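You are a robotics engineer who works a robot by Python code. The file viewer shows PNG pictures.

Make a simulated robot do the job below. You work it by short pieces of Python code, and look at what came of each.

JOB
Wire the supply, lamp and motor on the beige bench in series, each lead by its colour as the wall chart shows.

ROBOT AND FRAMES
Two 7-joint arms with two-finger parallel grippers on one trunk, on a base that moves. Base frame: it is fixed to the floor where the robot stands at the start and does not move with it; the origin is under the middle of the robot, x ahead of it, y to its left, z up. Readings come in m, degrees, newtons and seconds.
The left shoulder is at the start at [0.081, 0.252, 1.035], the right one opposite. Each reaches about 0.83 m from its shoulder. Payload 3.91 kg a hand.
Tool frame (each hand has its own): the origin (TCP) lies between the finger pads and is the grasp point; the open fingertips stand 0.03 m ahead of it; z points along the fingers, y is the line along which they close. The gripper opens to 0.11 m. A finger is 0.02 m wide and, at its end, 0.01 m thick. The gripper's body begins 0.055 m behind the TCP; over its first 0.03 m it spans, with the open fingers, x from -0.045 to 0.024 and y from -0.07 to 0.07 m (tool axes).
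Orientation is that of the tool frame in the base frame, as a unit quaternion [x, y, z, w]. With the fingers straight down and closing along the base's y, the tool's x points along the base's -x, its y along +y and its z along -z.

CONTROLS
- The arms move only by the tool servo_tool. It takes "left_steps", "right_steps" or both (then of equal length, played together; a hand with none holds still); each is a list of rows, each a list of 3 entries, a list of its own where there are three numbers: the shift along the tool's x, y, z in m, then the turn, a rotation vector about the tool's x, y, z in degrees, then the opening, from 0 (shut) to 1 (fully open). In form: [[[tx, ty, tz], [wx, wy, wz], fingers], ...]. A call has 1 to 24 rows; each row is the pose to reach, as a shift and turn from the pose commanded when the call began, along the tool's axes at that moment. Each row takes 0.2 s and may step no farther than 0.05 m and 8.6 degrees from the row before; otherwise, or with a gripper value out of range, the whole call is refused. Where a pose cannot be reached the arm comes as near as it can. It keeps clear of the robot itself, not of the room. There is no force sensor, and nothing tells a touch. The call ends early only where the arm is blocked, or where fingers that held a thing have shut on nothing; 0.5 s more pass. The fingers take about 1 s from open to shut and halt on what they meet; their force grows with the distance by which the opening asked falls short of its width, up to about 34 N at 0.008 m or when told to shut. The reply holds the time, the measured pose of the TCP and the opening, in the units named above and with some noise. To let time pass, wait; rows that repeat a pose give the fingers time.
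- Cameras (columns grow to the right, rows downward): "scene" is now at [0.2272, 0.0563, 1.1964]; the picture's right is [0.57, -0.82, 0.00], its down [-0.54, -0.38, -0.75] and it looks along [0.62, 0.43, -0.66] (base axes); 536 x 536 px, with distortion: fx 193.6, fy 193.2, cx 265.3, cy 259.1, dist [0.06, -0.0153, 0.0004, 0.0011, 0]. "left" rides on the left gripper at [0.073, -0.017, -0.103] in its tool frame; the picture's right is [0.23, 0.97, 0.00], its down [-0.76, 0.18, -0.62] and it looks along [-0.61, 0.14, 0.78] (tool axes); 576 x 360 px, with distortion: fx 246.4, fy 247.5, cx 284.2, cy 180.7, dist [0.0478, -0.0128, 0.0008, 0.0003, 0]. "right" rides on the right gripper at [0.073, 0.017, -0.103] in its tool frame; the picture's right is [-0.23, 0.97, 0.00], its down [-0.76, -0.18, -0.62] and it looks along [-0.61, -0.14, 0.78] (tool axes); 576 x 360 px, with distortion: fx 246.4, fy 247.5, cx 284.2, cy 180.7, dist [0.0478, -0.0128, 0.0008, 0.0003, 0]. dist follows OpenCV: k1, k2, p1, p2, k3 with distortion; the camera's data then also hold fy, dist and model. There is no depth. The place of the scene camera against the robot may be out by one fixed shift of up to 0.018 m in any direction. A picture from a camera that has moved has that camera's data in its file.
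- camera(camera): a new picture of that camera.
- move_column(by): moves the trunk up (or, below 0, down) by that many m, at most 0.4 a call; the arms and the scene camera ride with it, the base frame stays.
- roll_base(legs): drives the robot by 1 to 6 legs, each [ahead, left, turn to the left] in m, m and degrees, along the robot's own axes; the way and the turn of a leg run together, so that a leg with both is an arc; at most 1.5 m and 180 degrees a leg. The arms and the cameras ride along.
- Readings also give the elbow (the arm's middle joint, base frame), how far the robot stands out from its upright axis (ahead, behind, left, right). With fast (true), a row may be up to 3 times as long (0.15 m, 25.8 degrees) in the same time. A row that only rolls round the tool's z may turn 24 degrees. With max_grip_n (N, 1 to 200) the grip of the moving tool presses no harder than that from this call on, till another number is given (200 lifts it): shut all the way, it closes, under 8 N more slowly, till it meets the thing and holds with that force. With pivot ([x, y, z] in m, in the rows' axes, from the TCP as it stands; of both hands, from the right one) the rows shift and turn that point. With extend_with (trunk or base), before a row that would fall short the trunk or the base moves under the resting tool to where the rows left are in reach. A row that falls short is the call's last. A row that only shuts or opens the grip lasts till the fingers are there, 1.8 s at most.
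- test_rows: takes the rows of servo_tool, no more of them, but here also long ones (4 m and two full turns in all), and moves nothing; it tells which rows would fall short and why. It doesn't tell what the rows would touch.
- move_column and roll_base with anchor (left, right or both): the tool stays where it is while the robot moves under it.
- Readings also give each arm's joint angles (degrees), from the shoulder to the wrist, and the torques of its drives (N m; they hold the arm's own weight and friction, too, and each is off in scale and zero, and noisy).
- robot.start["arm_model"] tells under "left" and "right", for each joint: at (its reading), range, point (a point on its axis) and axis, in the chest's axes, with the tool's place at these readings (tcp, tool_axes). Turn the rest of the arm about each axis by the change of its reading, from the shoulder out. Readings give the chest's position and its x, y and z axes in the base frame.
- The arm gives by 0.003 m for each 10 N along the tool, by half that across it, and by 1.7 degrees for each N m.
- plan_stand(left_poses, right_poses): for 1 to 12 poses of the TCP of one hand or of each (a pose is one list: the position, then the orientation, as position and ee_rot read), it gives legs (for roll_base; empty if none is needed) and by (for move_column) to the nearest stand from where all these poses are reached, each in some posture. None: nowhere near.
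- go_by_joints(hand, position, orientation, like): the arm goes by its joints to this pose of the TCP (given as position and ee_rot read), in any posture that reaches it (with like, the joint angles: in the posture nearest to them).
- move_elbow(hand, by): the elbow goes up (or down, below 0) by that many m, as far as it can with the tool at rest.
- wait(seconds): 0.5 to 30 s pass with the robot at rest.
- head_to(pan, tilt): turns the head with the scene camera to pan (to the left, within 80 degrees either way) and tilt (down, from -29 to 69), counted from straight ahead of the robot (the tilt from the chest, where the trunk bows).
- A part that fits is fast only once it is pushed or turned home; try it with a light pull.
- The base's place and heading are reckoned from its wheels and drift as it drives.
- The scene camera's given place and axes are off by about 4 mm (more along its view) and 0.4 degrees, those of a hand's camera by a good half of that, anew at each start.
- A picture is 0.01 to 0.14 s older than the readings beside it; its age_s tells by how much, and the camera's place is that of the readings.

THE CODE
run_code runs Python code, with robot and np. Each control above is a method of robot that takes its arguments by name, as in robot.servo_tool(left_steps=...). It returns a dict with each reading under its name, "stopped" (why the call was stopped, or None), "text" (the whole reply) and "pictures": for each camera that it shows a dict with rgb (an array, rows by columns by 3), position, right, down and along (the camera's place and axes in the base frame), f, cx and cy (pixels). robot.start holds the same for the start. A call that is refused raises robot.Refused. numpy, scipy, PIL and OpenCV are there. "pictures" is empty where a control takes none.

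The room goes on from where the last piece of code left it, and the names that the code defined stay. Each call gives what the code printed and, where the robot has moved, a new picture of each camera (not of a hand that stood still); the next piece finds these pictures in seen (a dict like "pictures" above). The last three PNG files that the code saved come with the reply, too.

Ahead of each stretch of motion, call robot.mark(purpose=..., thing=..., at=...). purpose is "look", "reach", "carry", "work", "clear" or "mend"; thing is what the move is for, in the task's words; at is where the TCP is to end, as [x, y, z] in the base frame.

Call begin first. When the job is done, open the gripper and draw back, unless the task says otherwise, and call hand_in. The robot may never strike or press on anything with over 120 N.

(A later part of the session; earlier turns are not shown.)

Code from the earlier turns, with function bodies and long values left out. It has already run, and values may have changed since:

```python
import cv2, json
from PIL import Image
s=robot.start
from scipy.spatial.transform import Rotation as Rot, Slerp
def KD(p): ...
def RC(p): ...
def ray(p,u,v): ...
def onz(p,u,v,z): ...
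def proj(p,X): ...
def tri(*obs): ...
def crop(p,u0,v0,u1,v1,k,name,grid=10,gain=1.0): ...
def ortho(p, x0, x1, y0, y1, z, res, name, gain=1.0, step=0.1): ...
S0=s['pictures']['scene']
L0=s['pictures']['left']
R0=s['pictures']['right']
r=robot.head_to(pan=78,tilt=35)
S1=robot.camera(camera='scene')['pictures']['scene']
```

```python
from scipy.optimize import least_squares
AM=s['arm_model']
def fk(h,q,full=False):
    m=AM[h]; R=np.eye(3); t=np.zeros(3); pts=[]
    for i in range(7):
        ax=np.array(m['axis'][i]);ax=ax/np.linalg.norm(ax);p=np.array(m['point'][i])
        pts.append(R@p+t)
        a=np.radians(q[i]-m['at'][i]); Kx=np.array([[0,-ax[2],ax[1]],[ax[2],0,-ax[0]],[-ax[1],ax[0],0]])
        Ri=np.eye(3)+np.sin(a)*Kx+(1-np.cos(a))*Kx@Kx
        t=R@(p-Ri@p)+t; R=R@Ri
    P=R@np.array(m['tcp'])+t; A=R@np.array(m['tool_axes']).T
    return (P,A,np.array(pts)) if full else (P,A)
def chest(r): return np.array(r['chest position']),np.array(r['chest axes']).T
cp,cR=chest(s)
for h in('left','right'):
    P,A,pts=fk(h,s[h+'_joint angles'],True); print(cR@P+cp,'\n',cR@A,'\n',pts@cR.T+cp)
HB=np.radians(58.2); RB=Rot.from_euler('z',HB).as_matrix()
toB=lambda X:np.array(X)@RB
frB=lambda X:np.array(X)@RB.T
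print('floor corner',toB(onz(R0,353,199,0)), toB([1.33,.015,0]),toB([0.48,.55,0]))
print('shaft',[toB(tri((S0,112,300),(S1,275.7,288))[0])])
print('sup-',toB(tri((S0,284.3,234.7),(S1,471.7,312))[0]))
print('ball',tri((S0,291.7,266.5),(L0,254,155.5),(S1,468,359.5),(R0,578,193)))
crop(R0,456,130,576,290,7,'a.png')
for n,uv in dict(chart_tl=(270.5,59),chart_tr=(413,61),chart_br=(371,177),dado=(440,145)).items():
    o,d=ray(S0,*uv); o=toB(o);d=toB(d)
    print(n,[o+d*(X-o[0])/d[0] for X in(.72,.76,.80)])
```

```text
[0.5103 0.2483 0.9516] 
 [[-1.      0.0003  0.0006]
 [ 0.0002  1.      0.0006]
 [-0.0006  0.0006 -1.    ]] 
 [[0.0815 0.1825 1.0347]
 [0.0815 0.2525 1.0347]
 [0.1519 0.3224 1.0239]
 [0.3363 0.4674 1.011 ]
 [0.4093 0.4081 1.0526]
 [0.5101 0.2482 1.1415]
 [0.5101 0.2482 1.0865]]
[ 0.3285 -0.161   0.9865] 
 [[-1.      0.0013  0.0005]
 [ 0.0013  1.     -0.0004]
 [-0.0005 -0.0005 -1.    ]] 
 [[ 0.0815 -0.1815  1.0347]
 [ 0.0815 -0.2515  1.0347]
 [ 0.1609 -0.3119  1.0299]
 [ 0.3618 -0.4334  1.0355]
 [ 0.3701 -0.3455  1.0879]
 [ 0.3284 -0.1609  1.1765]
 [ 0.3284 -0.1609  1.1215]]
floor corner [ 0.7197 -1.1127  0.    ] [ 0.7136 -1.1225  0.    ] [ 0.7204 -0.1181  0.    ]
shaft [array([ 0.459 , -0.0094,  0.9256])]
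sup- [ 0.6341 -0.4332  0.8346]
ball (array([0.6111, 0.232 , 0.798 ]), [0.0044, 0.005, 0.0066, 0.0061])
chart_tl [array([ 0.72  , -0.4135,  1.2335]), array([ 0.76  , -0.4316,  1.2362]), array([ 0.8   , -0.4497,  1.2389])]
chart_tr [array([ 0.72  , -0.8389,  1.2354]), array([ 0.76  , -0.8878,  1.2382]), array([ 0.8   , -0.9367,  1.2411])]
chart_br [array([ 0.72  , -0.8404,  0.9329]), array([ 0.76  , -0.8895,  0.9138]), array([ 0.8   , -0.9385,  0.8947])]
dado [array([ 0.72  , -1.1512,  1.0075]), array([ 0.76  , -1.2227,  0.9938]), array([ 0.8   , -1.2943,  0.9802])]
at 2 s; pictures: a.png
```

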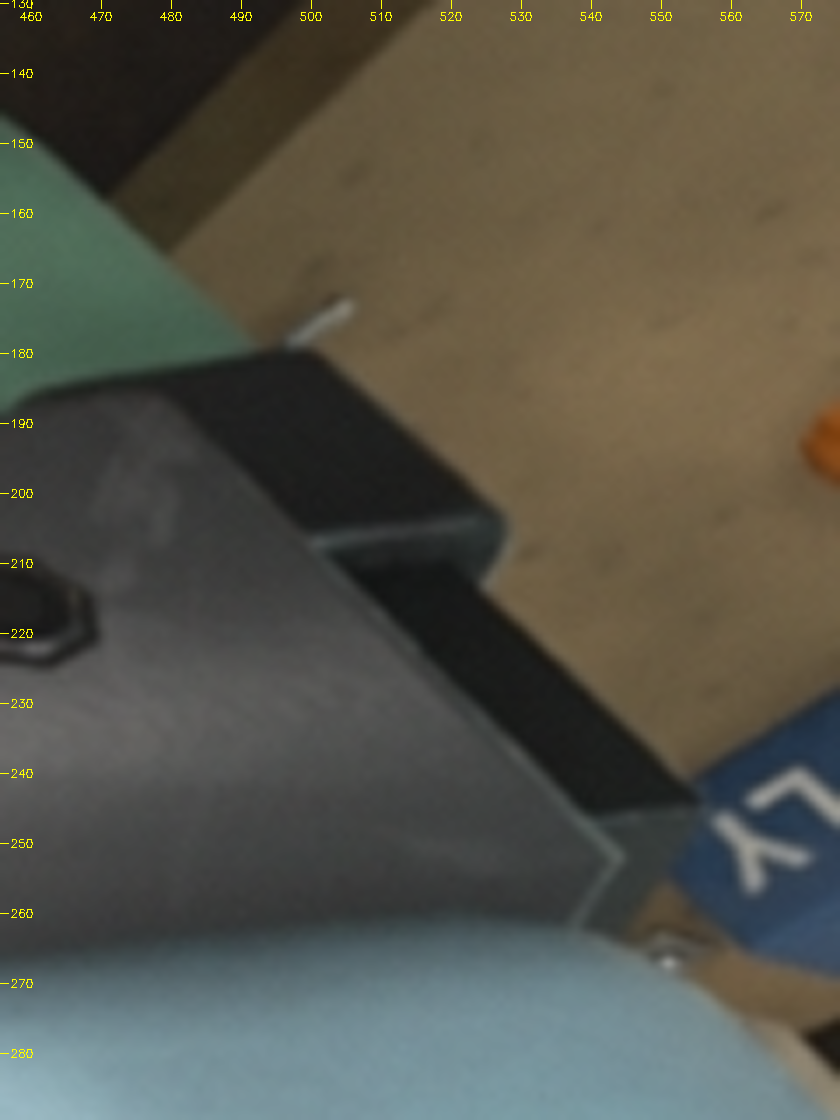

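```python
print(tri((L0,135,70),(R0,506,173)))
def ik(h,P,A,cp,cR,q0,wq=1e-4):
    Pc=cR.T@(np.array(P)-cp); Ac=cR.T@A; rg=np.array(AM[h]['range'])
    q0=np.clip(q0,rg[:,0]+1.01,rg[:,1]-1.01)
    def f(q):
        p,a=fk(h,q); E=a@Ac.T
        return np.r_[p-Pc,0.3*Rot.from_matrix(E).as_rotvec(),wq*np.radians(q-q0)]
    o=least_squares(f,q0,bounds=(rg[:,0]+1,rg[:,1]-1),x_scale=30,max_nfev=60)
    return o.x,np.linalg.norm(o.fun[:6])
def iks(h,P,A,cp,cR,n=10,seed=0):
    rg=np.array(AM[h]['range']); g=np.random.default_rng(seed); out=[]
    for i in range(n):
        q0=np.array(AM[h]['at']) if i==0 else g.uniform(rg[:,0],rg[:,1])
        q,e=ik(h,P,A,cp,cR,q0)
        if e<1e-3: out.append((q.round(0),(cR@fk(h,q,True)[2][3]+cp).round(3)))
    return out
def pickR(a,th):
    a=np.array([a[0],a[1],0.]);a/=np.linalg.norm(a);t=np.radians(th);up=np.array([0,0,1.])
    z=np.cos(t)*a-np.sin(t)*up; x=np.sin(t)*a+np.cos(t)*up
    return np.array([x,np.cross(z,x),z]).T
def insR(hd,th):
    hh=np.array([np.cos(np.radians(hd)),np.sin(np.radians(hd)),0]);t=np.radians(th);dn=np.array([0,0,-1.])
    z=np.cos(t)*dn+np.sin(t)*hh; x=np.sin(t)*dn-np.cos(t)*hh
    return np.array([x,np.cross(z,x),z]).T
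import time
for dz in (0.1,0.2):
    c=cp+[0,-0.0,dz]
    for nm,h,P,A in [('Lpick','left',[.6,.2,.83],pickR([0,1],52)),('Rpick','right',[.6,-.2,.83],pickR([0,-1],52)),('Lpickfar','left',[.55,.45,.83],pickR([0,1],52)),('Lred','left',[.4,.1,.83],pickR([0,1],52)),('Lins','left',[.6,0,.87],insR(-20,52))]:
        t0=time.time();o=iks(h,P,A,c,cR);print(dz,nm,len(o),round(time.time()-t0,1))
        for x in o[:4]:print('   ',*x)
```

```text
(array([0.5339, 0.1097, 0.802 ]), [0.0004, 0.0004])
0.1 Lpick 5 0.5
    [ 113.   14. -101.   67.   64. -105.  -35.] [0.405 0.305 1.068]
    [ 135.   -0. -146.   67.  -75.   78.  147.] [0.413 0.235 1.173]
    [ 103.   14.  -82.   67. -134.  114.  138.] [0.391 0.306 1.02 ]
    [ 103.   14.  -82.   67. -134.  114.  138.] [0.391 0.306 1.02 ]
0.1 Rpick 5 0.4
    [ 116.   14. -106.   67.   68. -102.  -34.] [ 0.408 -0.302  1.081]
    [ 135.   -0. -146.   67.  -75.   78.  147.] [ 0.413 -0.235  1.173]
    [ 103.   15.  -82.   67. -134.  114.  138.] [ 0.39  -0.306  1.02 ]
    [ 103.   15.  -82.   67. -134.  114.  138.] [ 0.39  -0.306  1.02 ]
0.1 Lpickfar 8 0.6
    [ 105.   52.  -89.   89.   49. -100.  -51.] [0.299 0.495 1.06 ]
    [ 140.   39. -145.   89. -103.   74.  143.] [0.349 0.446 1.185]
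    [ 135.  -22.  135.   89. -155.  -25. -105.] [0.396 0.147 1.173]
    [ 135.  -22.  135.   89. -155.  -25. -105.] [0.396 0.147 1.173]
0.1 Lred 2 0.4
    [ 112.   10. -105.  103.   79. -114.    7.] [0.406 0.281 1.061]
    [ 112.   10. -105.  103.   79. -114.    7.] [0.406 0.281 1.061]
0.1 Lins 4 0.6
    [ 94.  21. -80. 101.  17. -67.  65.] [0.363 0.344 0.98 ]
    [ 117.   20. -108.  101.   23.  -59.   90.] [0.402 0.337 1.089]
    [  94.   21.  -80.  101. -163.   67. -115.] [0.363 0.345 0.981]
    [ 110.   21.  -98.  101. -158.   62.  -99.] [0.391 0.345 1.051]
0.2 Lpick 4 0.5
    [100.   8. -96.  52.  52. -98. -40.] [0.386 0.271 1.099]
    [  87.    6.  -65.   52. -159.  106.  129.] [0.357 0.261 1.045]
    [  89.    7.  -70.   52. -155.  105.  131.] [0.361 0.265 1.052]
    [  79.    0.  -42.   52.   -5. -108.  -63.] [0.332 0.232 1.014]
0.2 Rpick 4 0.6
    [ 104.    8. -105.   52.   61.  -94.  -37.] [ 0.393 -0.267  1.116]
    [  86.    6.  -62.   52. -163.  107.  127.] [ 0.353 -0.258  1.04 ]
    [  87.    6.  -66.   52. -159.  106.  129.] [ 0.357 -0.261  1.046]
    [  79.    0.  -42.   52.   -5. -108.  -63.] [ 0.332 -0.233  1.015]
0.2 Lpickfar 7 0.6
    [ 97.  45. -93.  77.  45. -89. -48.] [0.309 0.468 1.117]
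    [ 119.  -20.  132.   77. -153.  -24.  -98.] [0.4   0.162 1.188]
    [ 116.  -22.  126.   77. -141.  -26. -106.] [0.394 0.15  1.173]
    [ -61.  141.   49.   77. -114.   74.  143.] [0.353 0.443 1.19 ]
0.2 Lred 2 0.4
    [  99.    8. -107.   92.   65. -110.    2.] [0.381 0.272 1.088]
    [  95.    9. -102.   92.   60. -114.   -1.] [0.37  0.277 1.069]
0.2 Lins 2 0.6
    [ 82.  18. -78.  90.   5. -57.  64.] [0.327 0.328 1.021]
    [ 95.  19. -95.  90.   9. -55.  80.] [0.363 0.332 1.074]
at 2 s; pictures: none, as the robot has not moved
```

```python
def leg_to(r,xy,hd):
    x,y,h=r['robot x, y, heading']; d=Rot.from_euler('z',-h,degrees=True).apply([xy[0]-x,xy[1]-y,0])[:2]
    t=np.radians(hd-h)
    V=np.eye(2) if abs(t)<1e-6 else np.array([[np.sin(t),-(1-np.cos(t))],[1-np.cos(t),np.sin(t)]])/t
    v=np.linalg.solve(V,d); return [float(v[0]),float(v[1]),float(hd-h)]
def show(r):
    print('t',r['t'],'stopped',r['stopped'])
    for h in('left','right'):
        print(h,'B',toB(r[h+'_position']),'open',r[h+'_opening'],'q',r[h+'_joint angles'],'elbowB',toB(r[h+'_elbow']))
    b=r['robot x, y, heading'];print('baseB',toB([b[0],b[1],0])[:2],round(b[2]-58.2,1),'chestB',toB(r['chest position']),'out',r['stands out'],'trunk',r['trunk travel left (down, up)'])
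robot.mark(purpose="reach",thing="yellow lead",at=frB([0.48,0.33,1.12]).tolist())
r=robot.move_column(by=0.16); show(r); print(r['chest axes'])
```

```text
t 4.0 stopped None
left B [ 0.4801 -0.3019  1.1103] open 0.1099 q [101.2, 40.7, -59.8, 95.2, 85.2, -114.9, 51.7] elbowB [ 0.5444 -0.03    1.1734]
right B [ 0.0367 -0.3627  1.145 ] open 0.1097 q [109.6, 39.7, -61.1, 129.6, 109.2, -111.9, 93.6] elbowB [-0.2098 -0.5028  1.2117]
baseB [ 0.0025 -0.0007] -58.5 chestB [ 0.0136 -0.0219  1.2051] out [0.562, 0.28, 0.529, 0.52] trunk [-0.456, 0.059]
[[0.941, 0.0, -0.3384], [0.0, 1.0, 0.0], [0.3384, 0.0, 0.941]]
at 4 s; pictures: scene, right, left
```

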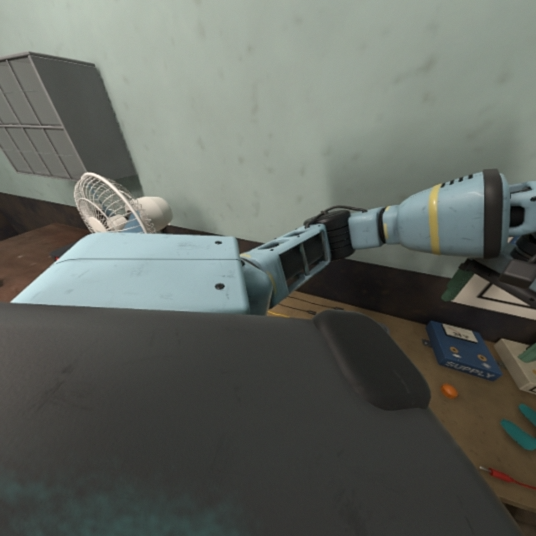

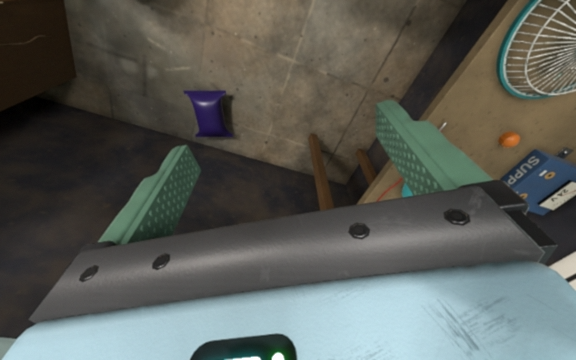

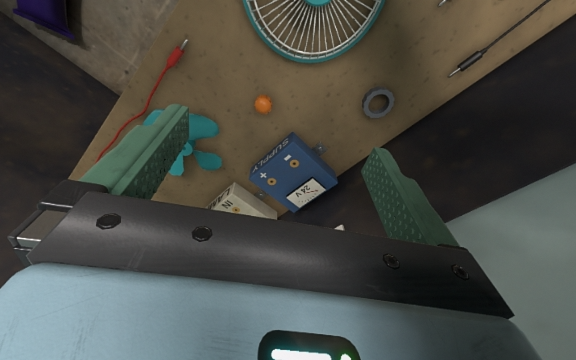

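```python
S2,L2,R2=seen['scene'],seen['left'],seen['right']
X,e=tri((S1,126.5,157),(S2,172,213));print('fan rear',toB(X),e)
X2,e=tri((S1,2,69),(S2,88,173));print('fan top',toB(X2),e)
if min(toB(X)[1],toB(X2)[1])>0.72:
    r=robot.roll_base(legs=[leg_to(r,frB([0.0,0.04,0]),58.2)]); show(r)
    r=robot.head_to(pan=5,tilt=45)
```

```text
fan rear [0.6425 0.4982 1.1193] [0.0041, 0.0041]
fan top [0.4798 0.5329 1.2774] [0.0045, 0.0045]
at 4 s; pictures: none, as the robot has not moved
```

```python
crop(S1,0,50,220,260,6,'a.png');crop(S2,0,140,220,280,6,'b.png',gain=1.2)
print(toB(S1['position']),toB(S2['position']))
```

```text
[ 0.1747 -0.0892  1.2074] [ 0.14   -0.033   1.3833]
at 4 s; pictures: a.png, b.png
```

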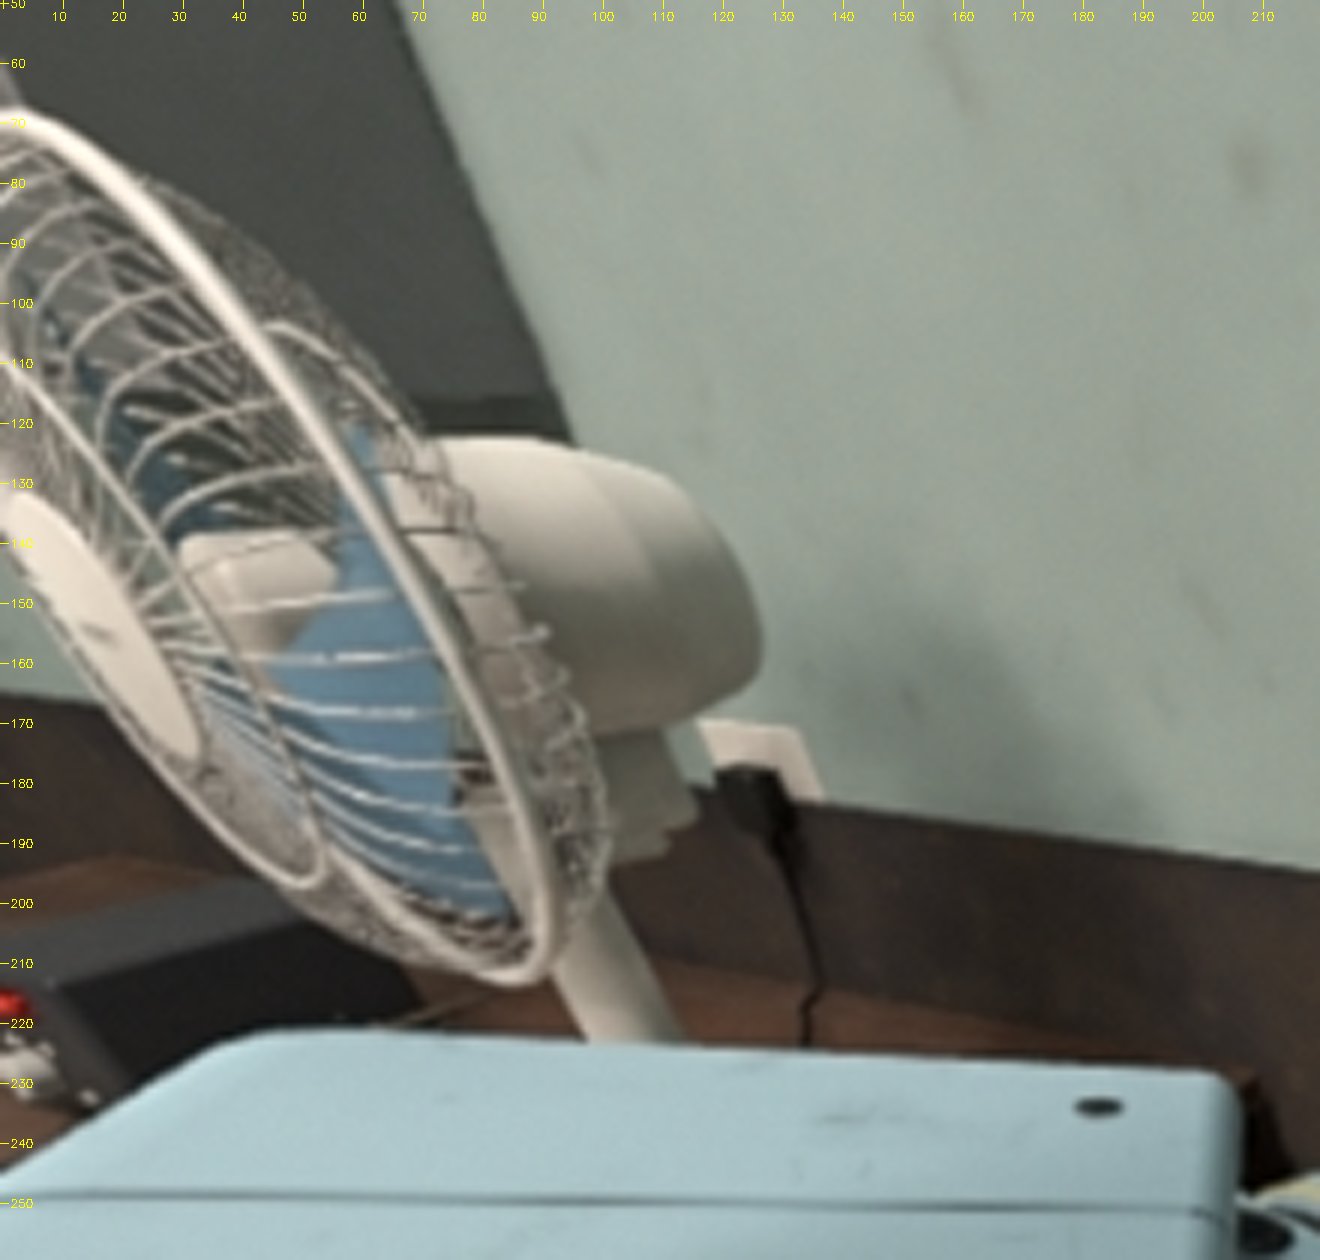

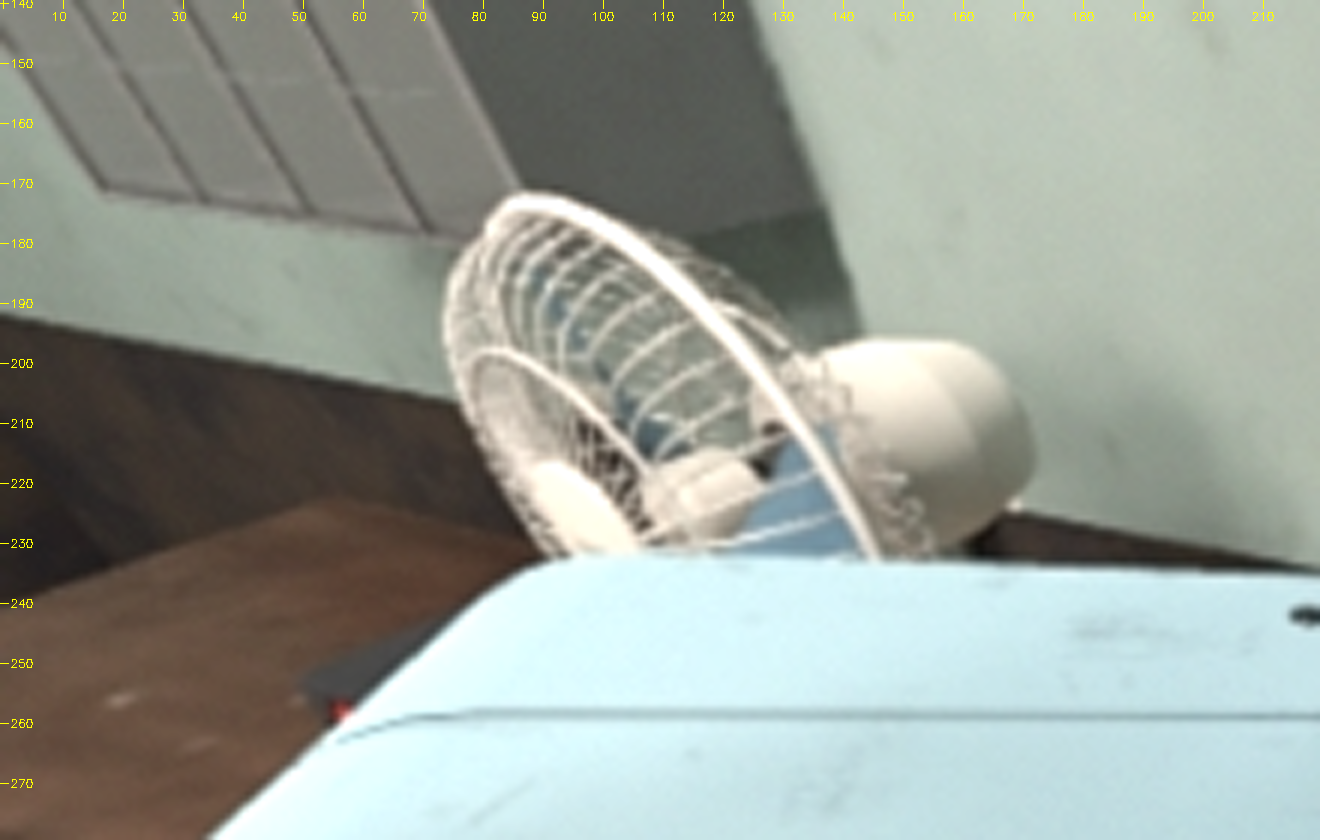

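```python
def pose(r,h): return np.array(r[h+'_position']),Rot.from_quat(r[h+'_ee_rot']).as_matrix()
def ang(A,B): return np.degrees(np.linalg.norm(Rot.from_matrix(A.T@B).as_rotvec()))
GR={'left':1.0,'right':1.0}
def mkrows(r,paths,v=0.035,w=7.0,nmin=2,ease=True):
    # paths: hand -> list of (P,R,g) in base frame, same number of waypoints
    hs=list(paths); nw=len(paths[hs[0]])
    W={h:[(*pose(r,h),GR[h])]+[(np.array(p,float),R,g) for p,R,g in paths[h]] for h in hs}
    dur=[max(max(np.linalg.norm(W[h][i+1][0]-W[h][i][0])/v,ang(W[h][i][1],W[h][i+1][1])/w,1e-3) for h in hs) for i in range(nw)]
    T=np.r_[0,np.cumsum(dur)]; n=max(nmin,int(np.ceil(T[-1]))+(1 if ease else 0))
    wt=np.ones(n)
    if ease and n>2: wt[0]=wt[-1]=.5
    ts=np.cumsum(wt)/wt.sum()*T[-1]; ts[-1]=T[-1]
    out={}
    for h in hs:
        sl=Slerp(T,Rot.from_matrix([x[1] for x in W[h]]))
        Ps=np.array([x[0] for x in W[h]]); gs=[x[2] for x in W[h]]
        out[h]=[(np.array([np.interp(t,T,Ps[:,k]) for k in range(3)]),sl(t).as_matrix(),float(np.interp(t,T,gs))) for t in ts]
    return out
def rel(P0,R0,L): return [[(R0.T@(P-P0)).tolist(),np.degrees(Rot.from_matrix(R0.T@R).as_rotvec()).tolist(),float(g)] for P,R,g in L]
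def play(rows):
    global r
    hs=list(rows); n=len(rows[hs[0]]); ref={h:pose(r,h) for h in hs}
    k=int(np.ceil(n/24)); m=int(np.ceil(n/k))
    for i in range(0,n,m):
        r=robot.servo_tool(**{h+'_steps':rel(*ref[h],rows[h][i:i+m]) for h in hs})
        for h in hs: ref[h]=rows[h][i:i+m][-1][:2]; GR[h]=rows[h][i:i+m][-1][2]
        bad=False
        for h in hs:
            P,R=pose(r,h); e=np.linalg.norm(P-ref[h][0]); a=ang(R,ref[h][1])
            print(h,'err mm',(toB(P-ref[h][0])*1000).round(1),'deg',round(a,2)); bad|=(e>0.008 or a>3)
        if r['stopped'] or bad: print('STOP',r['stopped'],[l for l in r['text'].split('\n') if ':' not in l[:32]]); return False
    return True
def move(paths,**k): return play(mkrows(r,paths,**k))
def test(paths,**k):
    rows=mkrows(r,paths,**k)
    n=len(next(iter(rows.values()))); idx=np.unique(np.linspace(0,n-1,min(n,24)).round().astype(int))
    t=robot.test_rows(**{h+'_steps':rel(*pose(r,h),[rows[h][i] for i in idx]) for h in rows}); print(t['text']); return t
TH=52
pp={'left':[([0.50,0.23,1.02],pickR([0,1],TH),0.4)],'right':[([0.50,-0.23,1.02],pickR([0,-1],TH),0.4)]}
t=test(pp)
cp,cR=chest(r)
for h in pp:
    print(h,[x for x in iks(h,pp[h][0][0],pp[h][0][1],cp,cR,n=8)])
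```

```text
every row is in reach
left [(array([ 116.,   27., -103.,   95.,   79., -114.,  -25.]), array([0.353, 0.379, 1.225])), (array([ 144.,    9., -145.,   95.,  -70.,   79.,  152.]), array([0.333, 0.286, 1.364])), (array([ 116.,   27., -104.,   95., -101.,  114.,  155.]), array([0.353, 0.379, 1.226])), (array([ 116.,   27., -103.,   95., -101.,  114.,  155.]), array([0.353, 0.379, 1.225]))]
right [(array([ 116.,   27., -103.,   95.,   79., -114.,  -25.]), array([ 0.353, -0.379,  1.225])), (array([ 144.,    9., -145.,   95.,  -70.,   79.,  152.]), array([ 0.333, -0.286,  1.364])), (array([ 116.,   27., -103.,   95., -101.,  114.,  155.]), array([ 0.353, -0.378,  1.226])), (array([ 116.,   27., -103.,   95., -101.,  114.,  155.]), array([ 0.353, -0.379,  1.225]))]
at 4 s; pictures: scene
```

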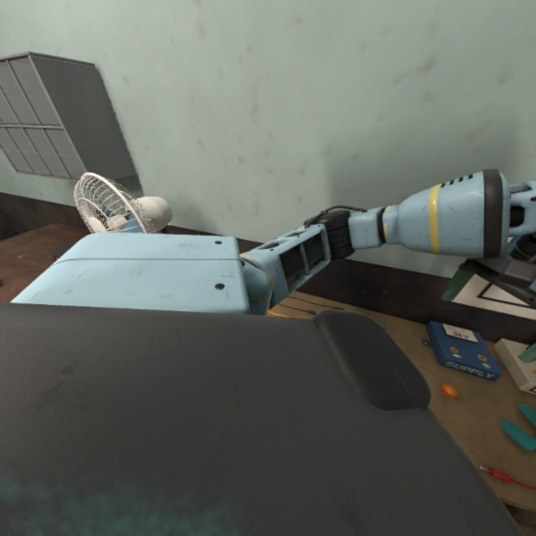

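```python
pp={'left':[([0.55,0.2,0.99],pickR([0,1],TH),0.4)],'right':[([0.55,-0.24,0.99],pickR([0,-1],TH),0.4)]}
t=test(pp)
robot.mark(purpose="reach",thing="yellow lead",at=frB([0.55,0.14,0.99]).tolist())
if 'every row' in t['text']:
    ok=move(pp); show(r)
```

```text
every row is in reach
left err mm [-1.2 -2.4  0.7] deg 0.26
right err mm [-0.6 -1.2  1.3] deg 0.4
t 7.7 stopped None
left B [ 0.4586 -0.3645  0.9907] open 0.043 q [119.0, 15.1, -115.4, 77.4, 84.8, -102.8, -31.2] elbowB [ 0.4621 -0.147   1.2371]
right B [ 0.0853 -0.5951  0.9913] open 0.0429 q [120.6, 20.8, -117.4, 81.3, 83.3, -100.8, -33.0] elbowB [-0.101  -0.4893  1.2473]
baseB [ 0.0025 -0.0006] -58.5 chestB [ 0.0133 -0.0216  1.2052] out [0.607, 0.28, 0.39, 0.424] trunk [-0.456, 0.059]
at 8 s; pictures: scene, right, left
```

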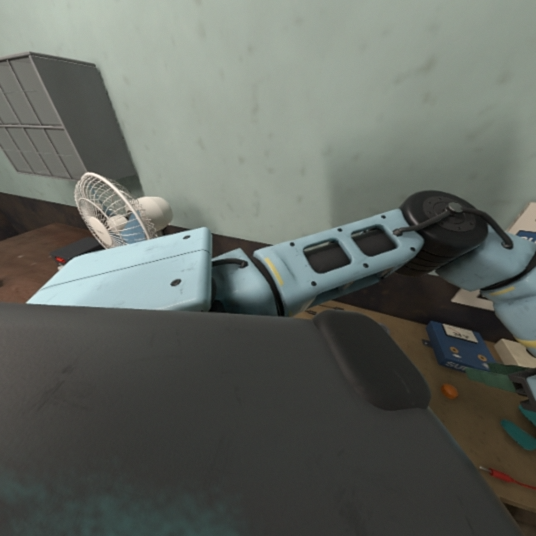

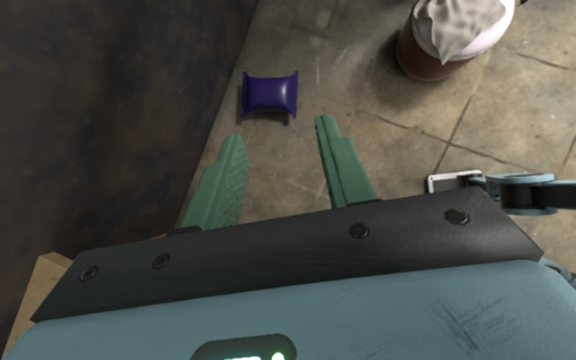

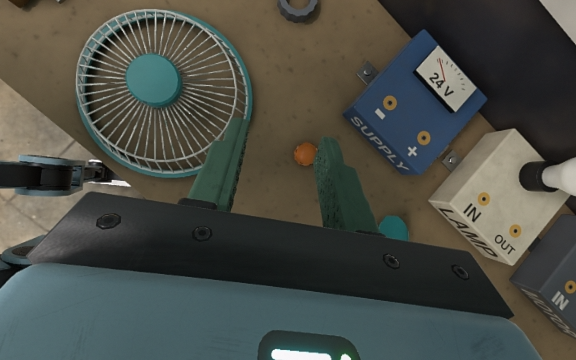

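```python
S3,L3,R3=seen['scene'],seen['left'],seen['right']
def Bcam(p):
    q=dict(p)
    for k in('position','right','down','along'): q[k]=toB(p[k])
    return q
ortho(Bcam(R3),-1.3,0.8,-1.3,0.6,0.0,0.002,'a.png',gain=1.5,step=0.2)
crop(L3,330,10,576,330,4,'b.png',grid=20)
crop(L2,200,120,350,230,8,'c.png')
print('sup-',toB(tri((L2,295,163.5),(L3,390,103))[0]),'sup+',toB(tri((L2,271.5,181.5),(L3,423.5,137.5))[0]))
```

```text
sup- [ 0.6281 -0.4218  0.828 ] sup+ [ 0.622  -0.4796  0.8367]
at 8 s; pictures: a.png, b.png, c.png
```

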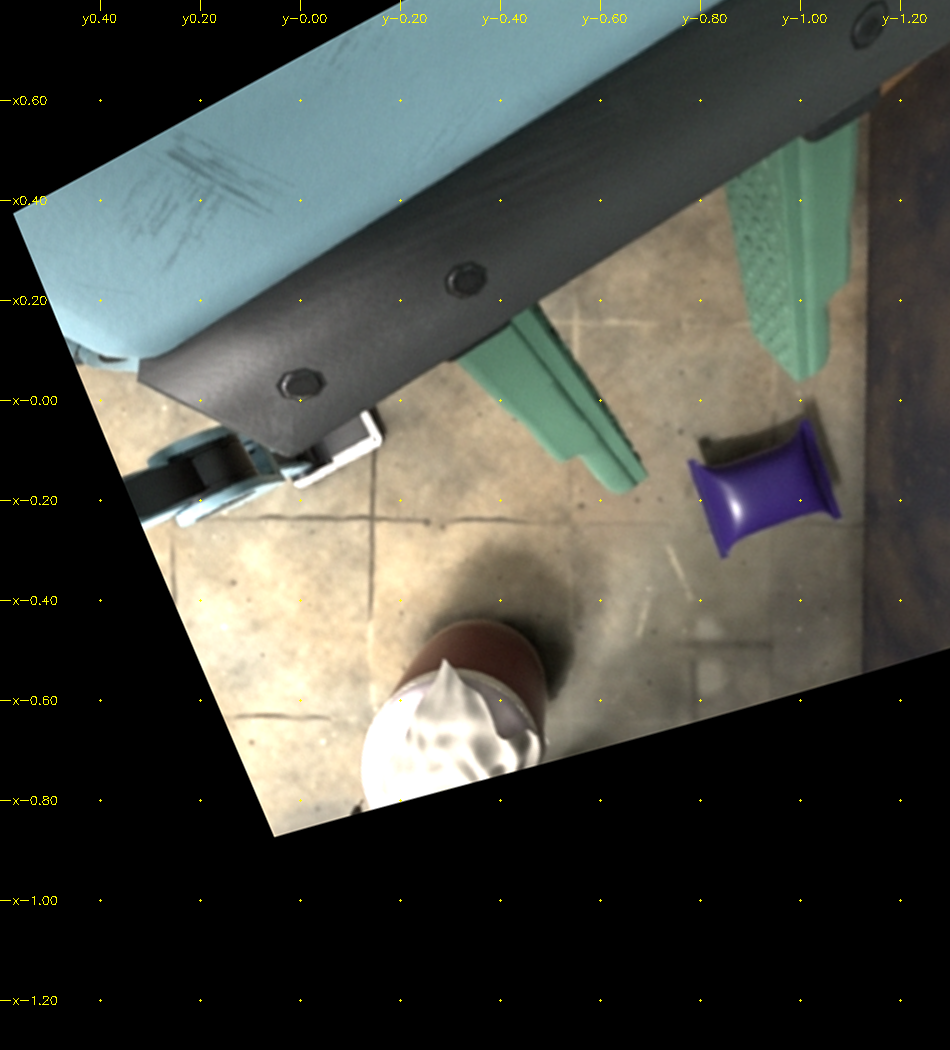

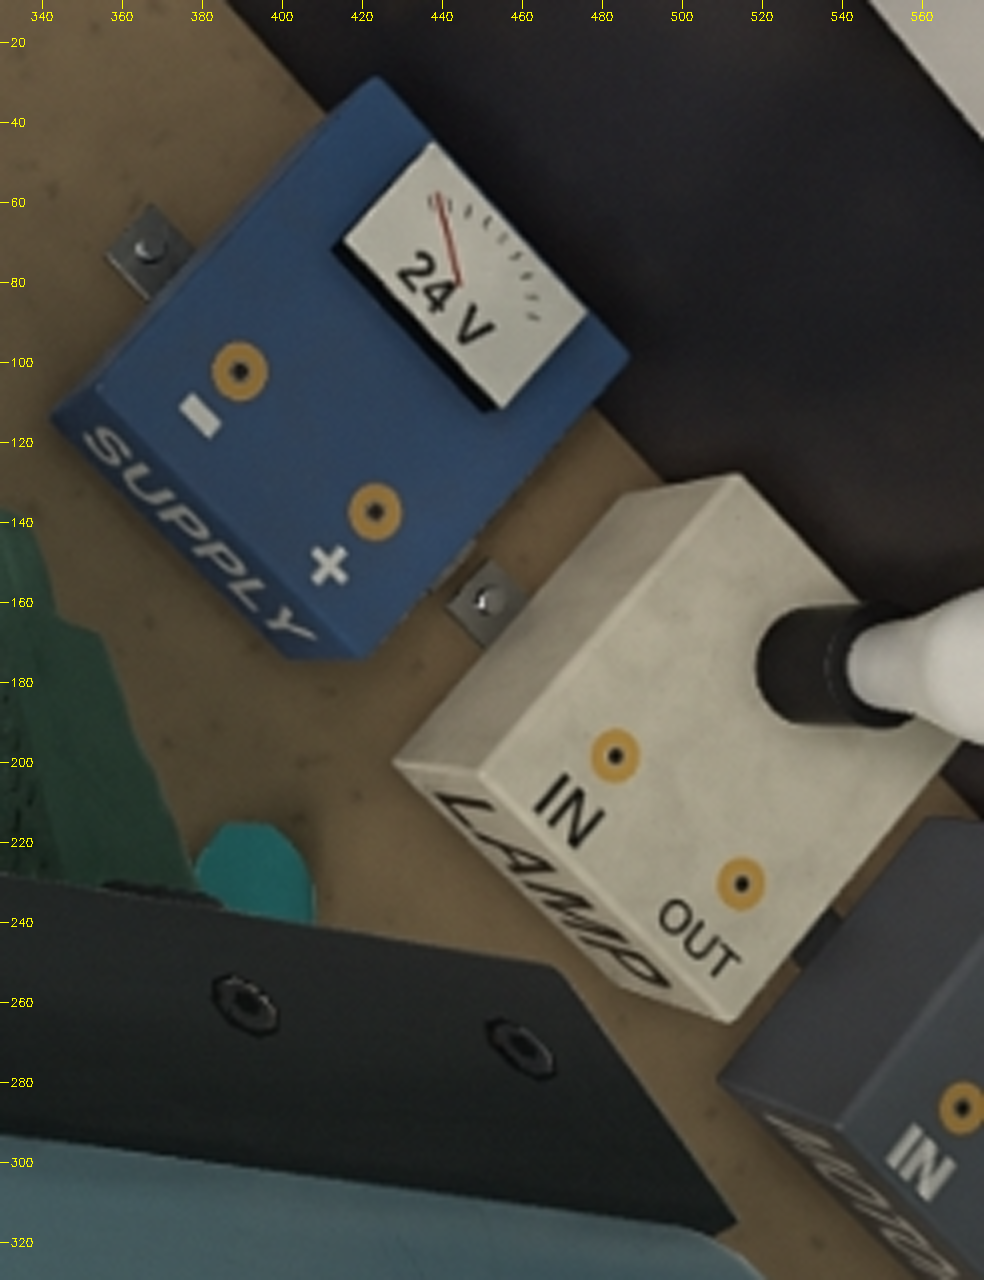

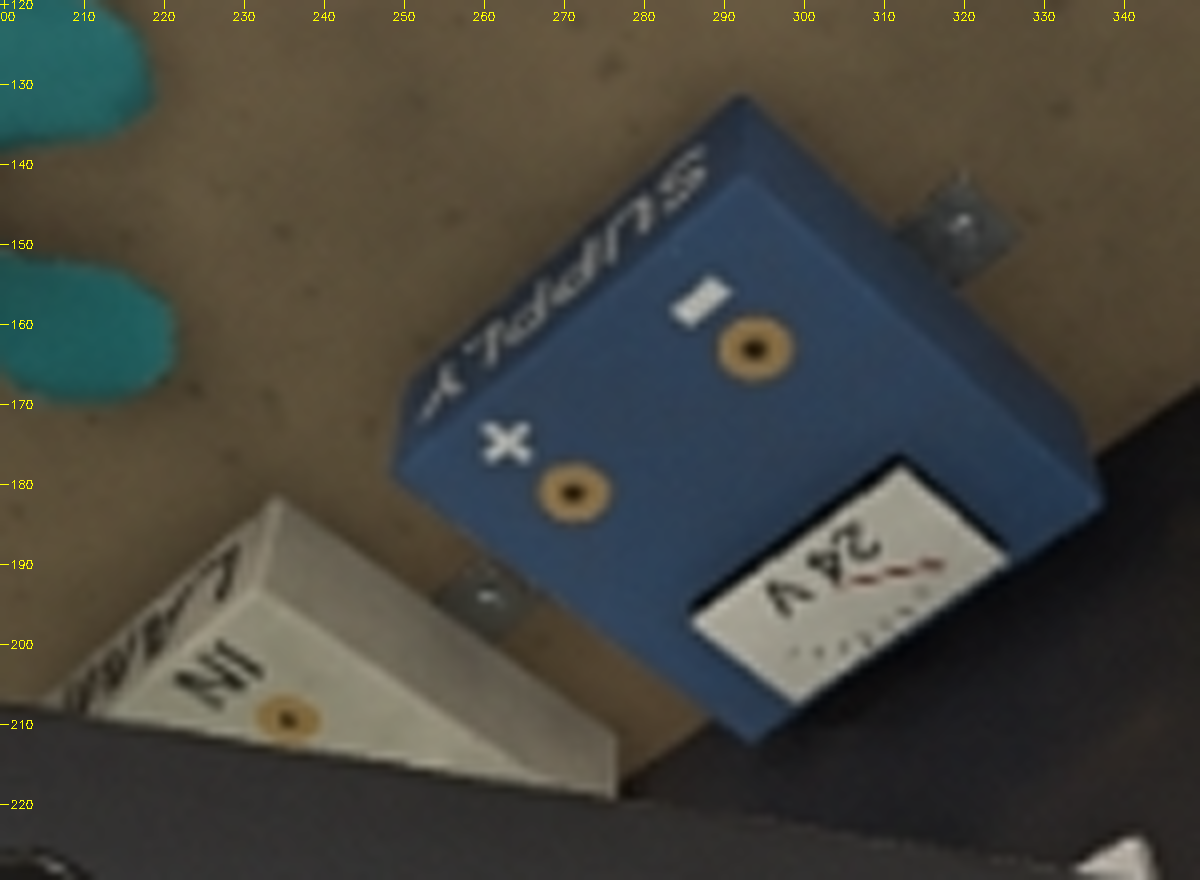

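```python
r=robot.roll_base(legs=[leg_to(r,frB([0.03,-0.04,0]),58.2)]); show(r)
r=robot.head_to(pan=5,tilt=45)
```

```text
t 11.0 stopped None
left B [0.5752 0.1697 0.9897] open 0.043 q [119.0, 15.2, -115.4, 77.4, 84.8, -102.8, -31.2] elbowB [0.3938 0.2789 1.2402]
right B [ 0.5807 -0.2732  0.9924] open 0.0429 q [120.6, 20.8, -117.4, 81.4, 83.3, -100.8, -32.9] elbowB [ 0.3934 -0.3776  1.2449]
baseB [ 0.0251 -0.0431] 0.9 chestB [ 0.0524 -0.0379  1.2059] out [0.607, 0.28, 0.391, 0.424] trunk [-0.455, 0.059]
at 13 s; pictures: scene, right, left
```

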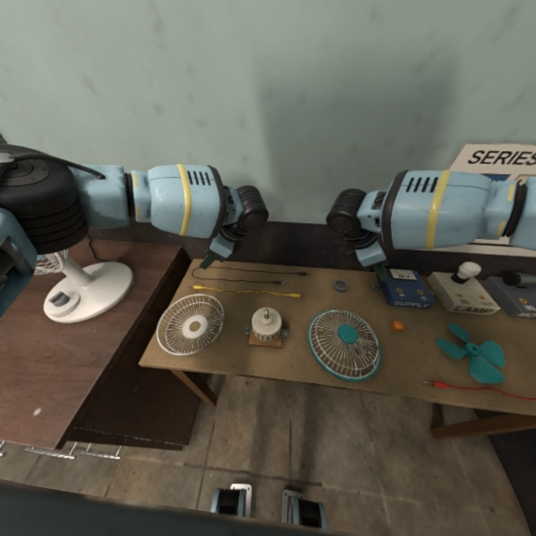

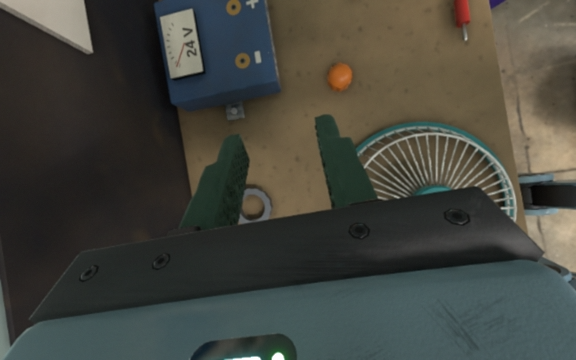

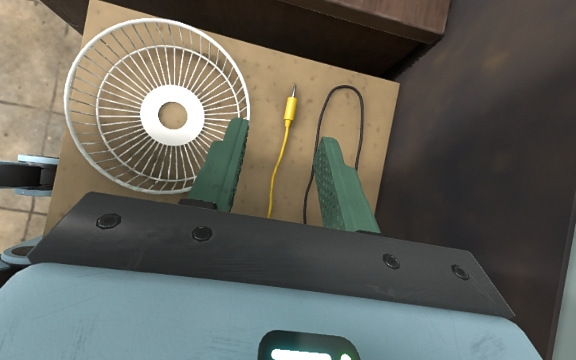

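```python
S4,L4,R4=seen['scene'],seen['left'],seen['right']; r4=r
ortho(Bcam(S4),0.25,0.8,-0.95,0.45,0.80,0.0009,'a.png',gain=1.5)
ortho(Bcam(L4),0.3,0.8,0.0,0.42,0.80,0.0004,'b.png',gain=1.2,step=.05)
crop(L4,265,70,325,140,16,'c.png',grid=5)
print({k:v for k,v in Bcam(S4).items() if k!='rgb'})
```

```text
{'position': array([ 0.2012, -0.0277,  1.3663]), 'right': array([ 0.1028, -0.9947,  0.    ]), 'down': array([-0.7021, -0.0726, -0.7083]), 'along': array([ 0.7046,  0.0728, -0.7059]), 'f': 193.6, 'cx': 265.3, 'cy': 259.1, 'fy': 193.2, 'dist': array([ 0.06  , -0.0153,  0.0004,  0.0011,  0.    ]), 'model': 'radial', 'age_s': 0.052}
at 13 s; pictures: a.png, b.png, c.png
```

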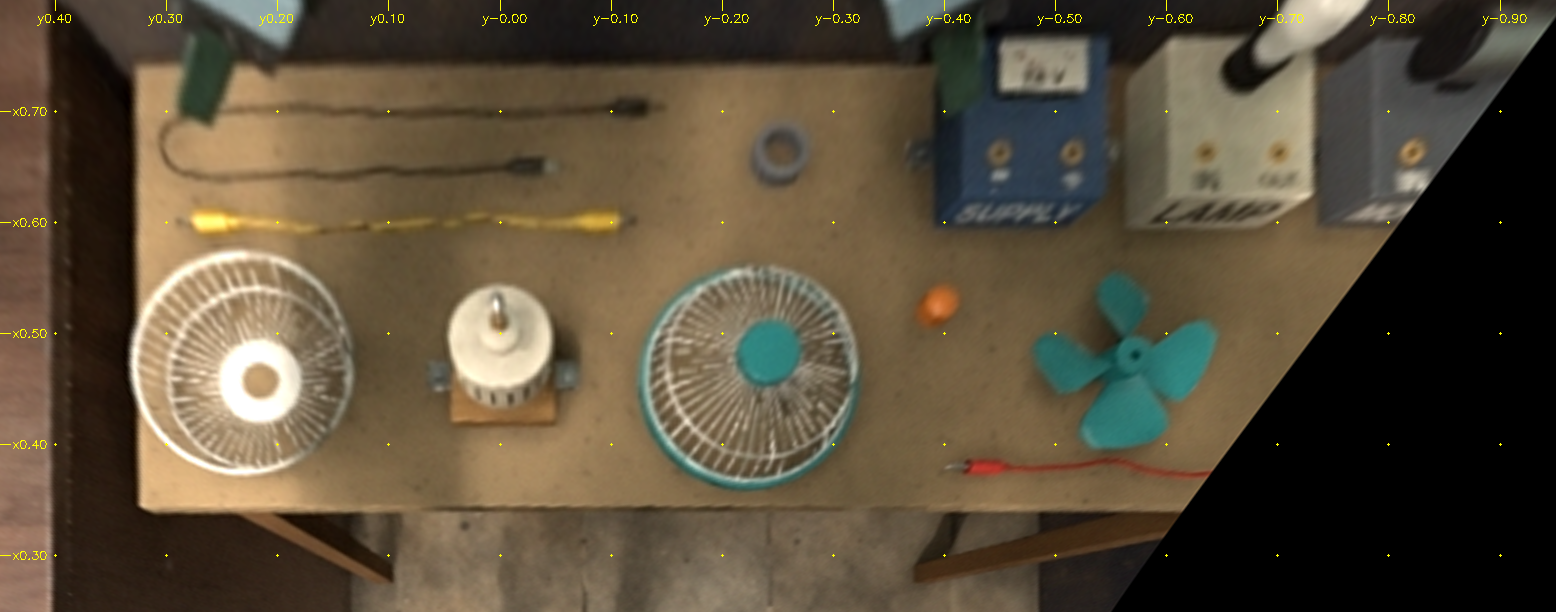

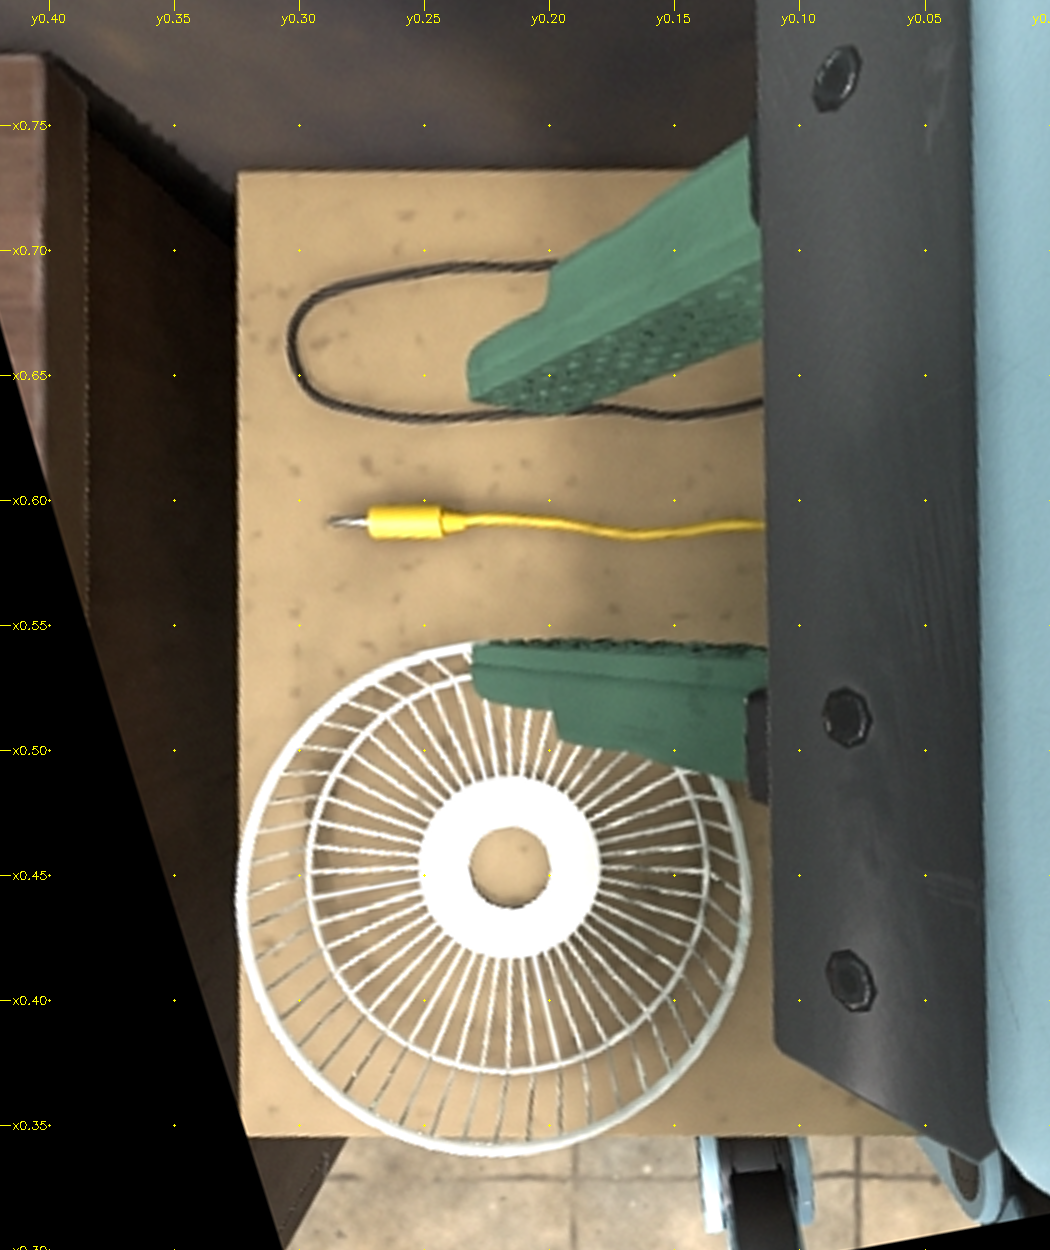

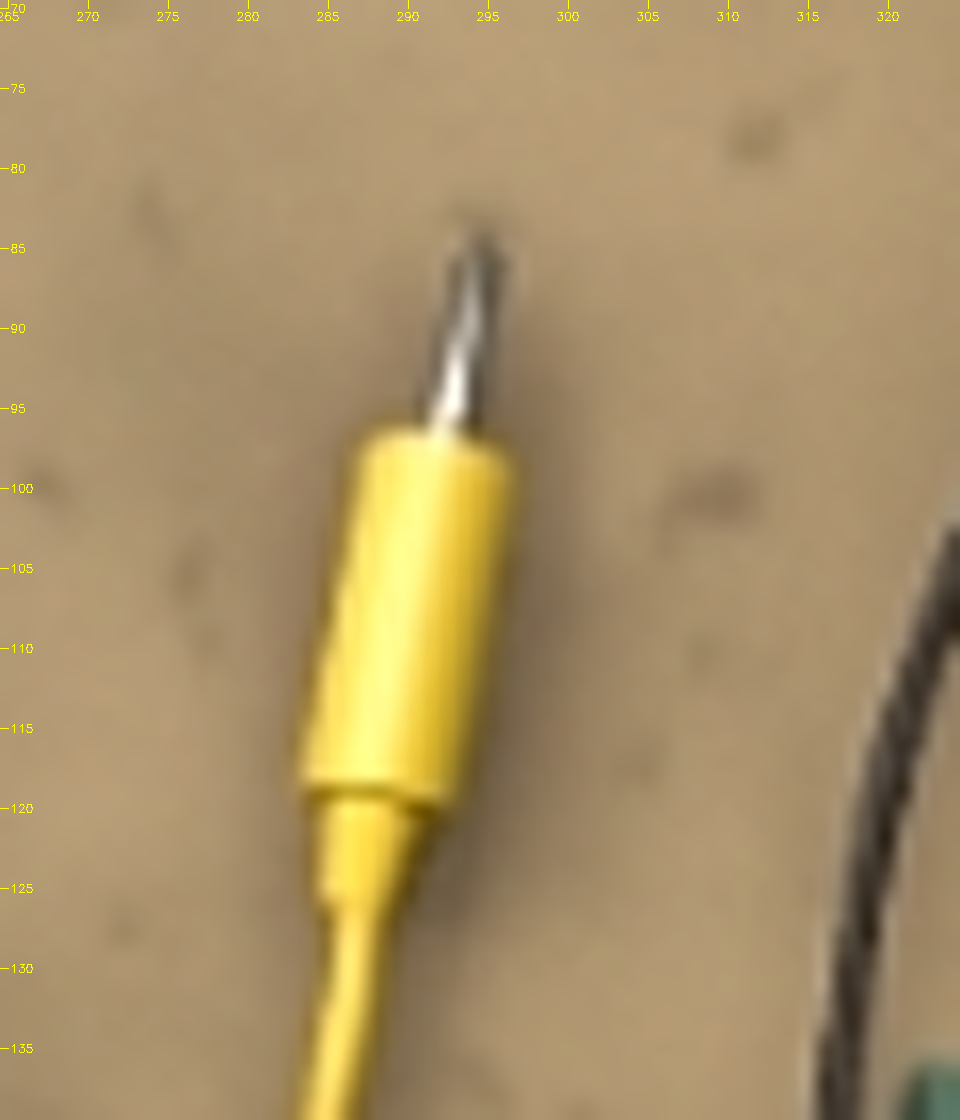

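```python
def tiles(items,name,half=14,k=12,gain=1.5,cols=4):
    T=[]
    for p,u,v in items:
        a=np.clip(p['rgb'].astype(float)*gain,0,255).astype(np.uint8); a=cv2.copyMakeBorder(a,50,50,50,50,cv2.BORDER_CONSTANT)
        u0=int(round(u))-half;v0=int(round(v))-half
        c=cv2.resize(a[v0+50:v0+50+2*half+1,u0+50:u0+50+2*half+1],None,fx=k,fy=k,interpolation=cv2.INTER_CUBIC).copy()
        for uu in range(-(-u0//5)*5,u0+2*half+1,5):
            x=int((uu-u0+.5)*k); cv2.line(c,(x,0),(x,8),(255,255,0),1); cv2.putText(c,str(uu),(x-12,20),0,.38,(255,255,0),1)
        for vv in range(-(-v0//5)*5,v0+2*half+1,5):
            y=int((vv-v0+.5)*k); cv2.line(c,(0,y),(8,y),(255,255,0),1); cv2.putText(c,str(vv),(10,y+4),0,.38,(255,255,0),1)
        cv2.circle(c,(int((u-u0+.5)*k),int((v-v0+.5)*k)),2,(255,0,255),-1)
        T.append(cv2.copyMakeBorder(c,2,2,2,2,cv2.BORDER_CONSTANT,value=(255,255,255)))
    while len(T)%cols: T.append(T[0]*0)
    Image.fromarray(np.vstack([np.hstack(T[i:i+cols]) for i in range(0,len(T),cols)])).save(name)
tiles([(L0,183,110),(L0,376,154),(L4,242,123),(L4,325,143),(R0,182,152),(R0,384,108),(R3,235,141),(R3,323,121)],'a.png')
tiles([(L4,108,220),(L4,202,233),(L4,392,261),(L4,460,272),(R0,457,216),(R0,359,230),(R0,161,261),(R0,89,272)],'b.png',gain=2.2,half=16,k=11)
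crop(L4,160,100,400,250,6,'c.png',gain=1.4)
X,e=tri((R4,92,52.5),(L2,340,225),(S3,452,302));print('chart bl',toB(X),e)
for p,rr,h in((L0,s,'left'),(R0,s,'right'),(L4,r4,'left'),(R4,r4,'right')):
    P,R=pose(rr,h); print(R.T@(p['position']-P),(R.T@RC(p)).T.ravel())
```

```text
chart bl [ 0.7483 -0.4216  0.9097] [0.0099, 0.0036, 0.009]
[ 0.0733 -0.0163 -0.1015] [ 0.2275  0.9738 -0.0009 -0.7622  0.1775 -0.6225 -0.6061  0.1423  0.7826]
[ 0.0723  0.0177 -0.1002] [-0.2283  0.9736  0.0006 -0.7623 -0.1784 -0.6221 -0.6056 -0.1425  0.7829]
[ 0.0738 -0.0178 -0.1044] [ 0.2282  0.9736  0.0031 -0.7601  0.1802 -0.6243 -0.6084  0.1401  0.7812]
[ 0.0719  0.0156 -0.0998] [-0.2274  0.9738  0.0022 -0.7608 -0.1763 -0.6246 -0.6078 -0.1438  0.7809]
at 13 s; pictures: a.png, b.png, c.png
```

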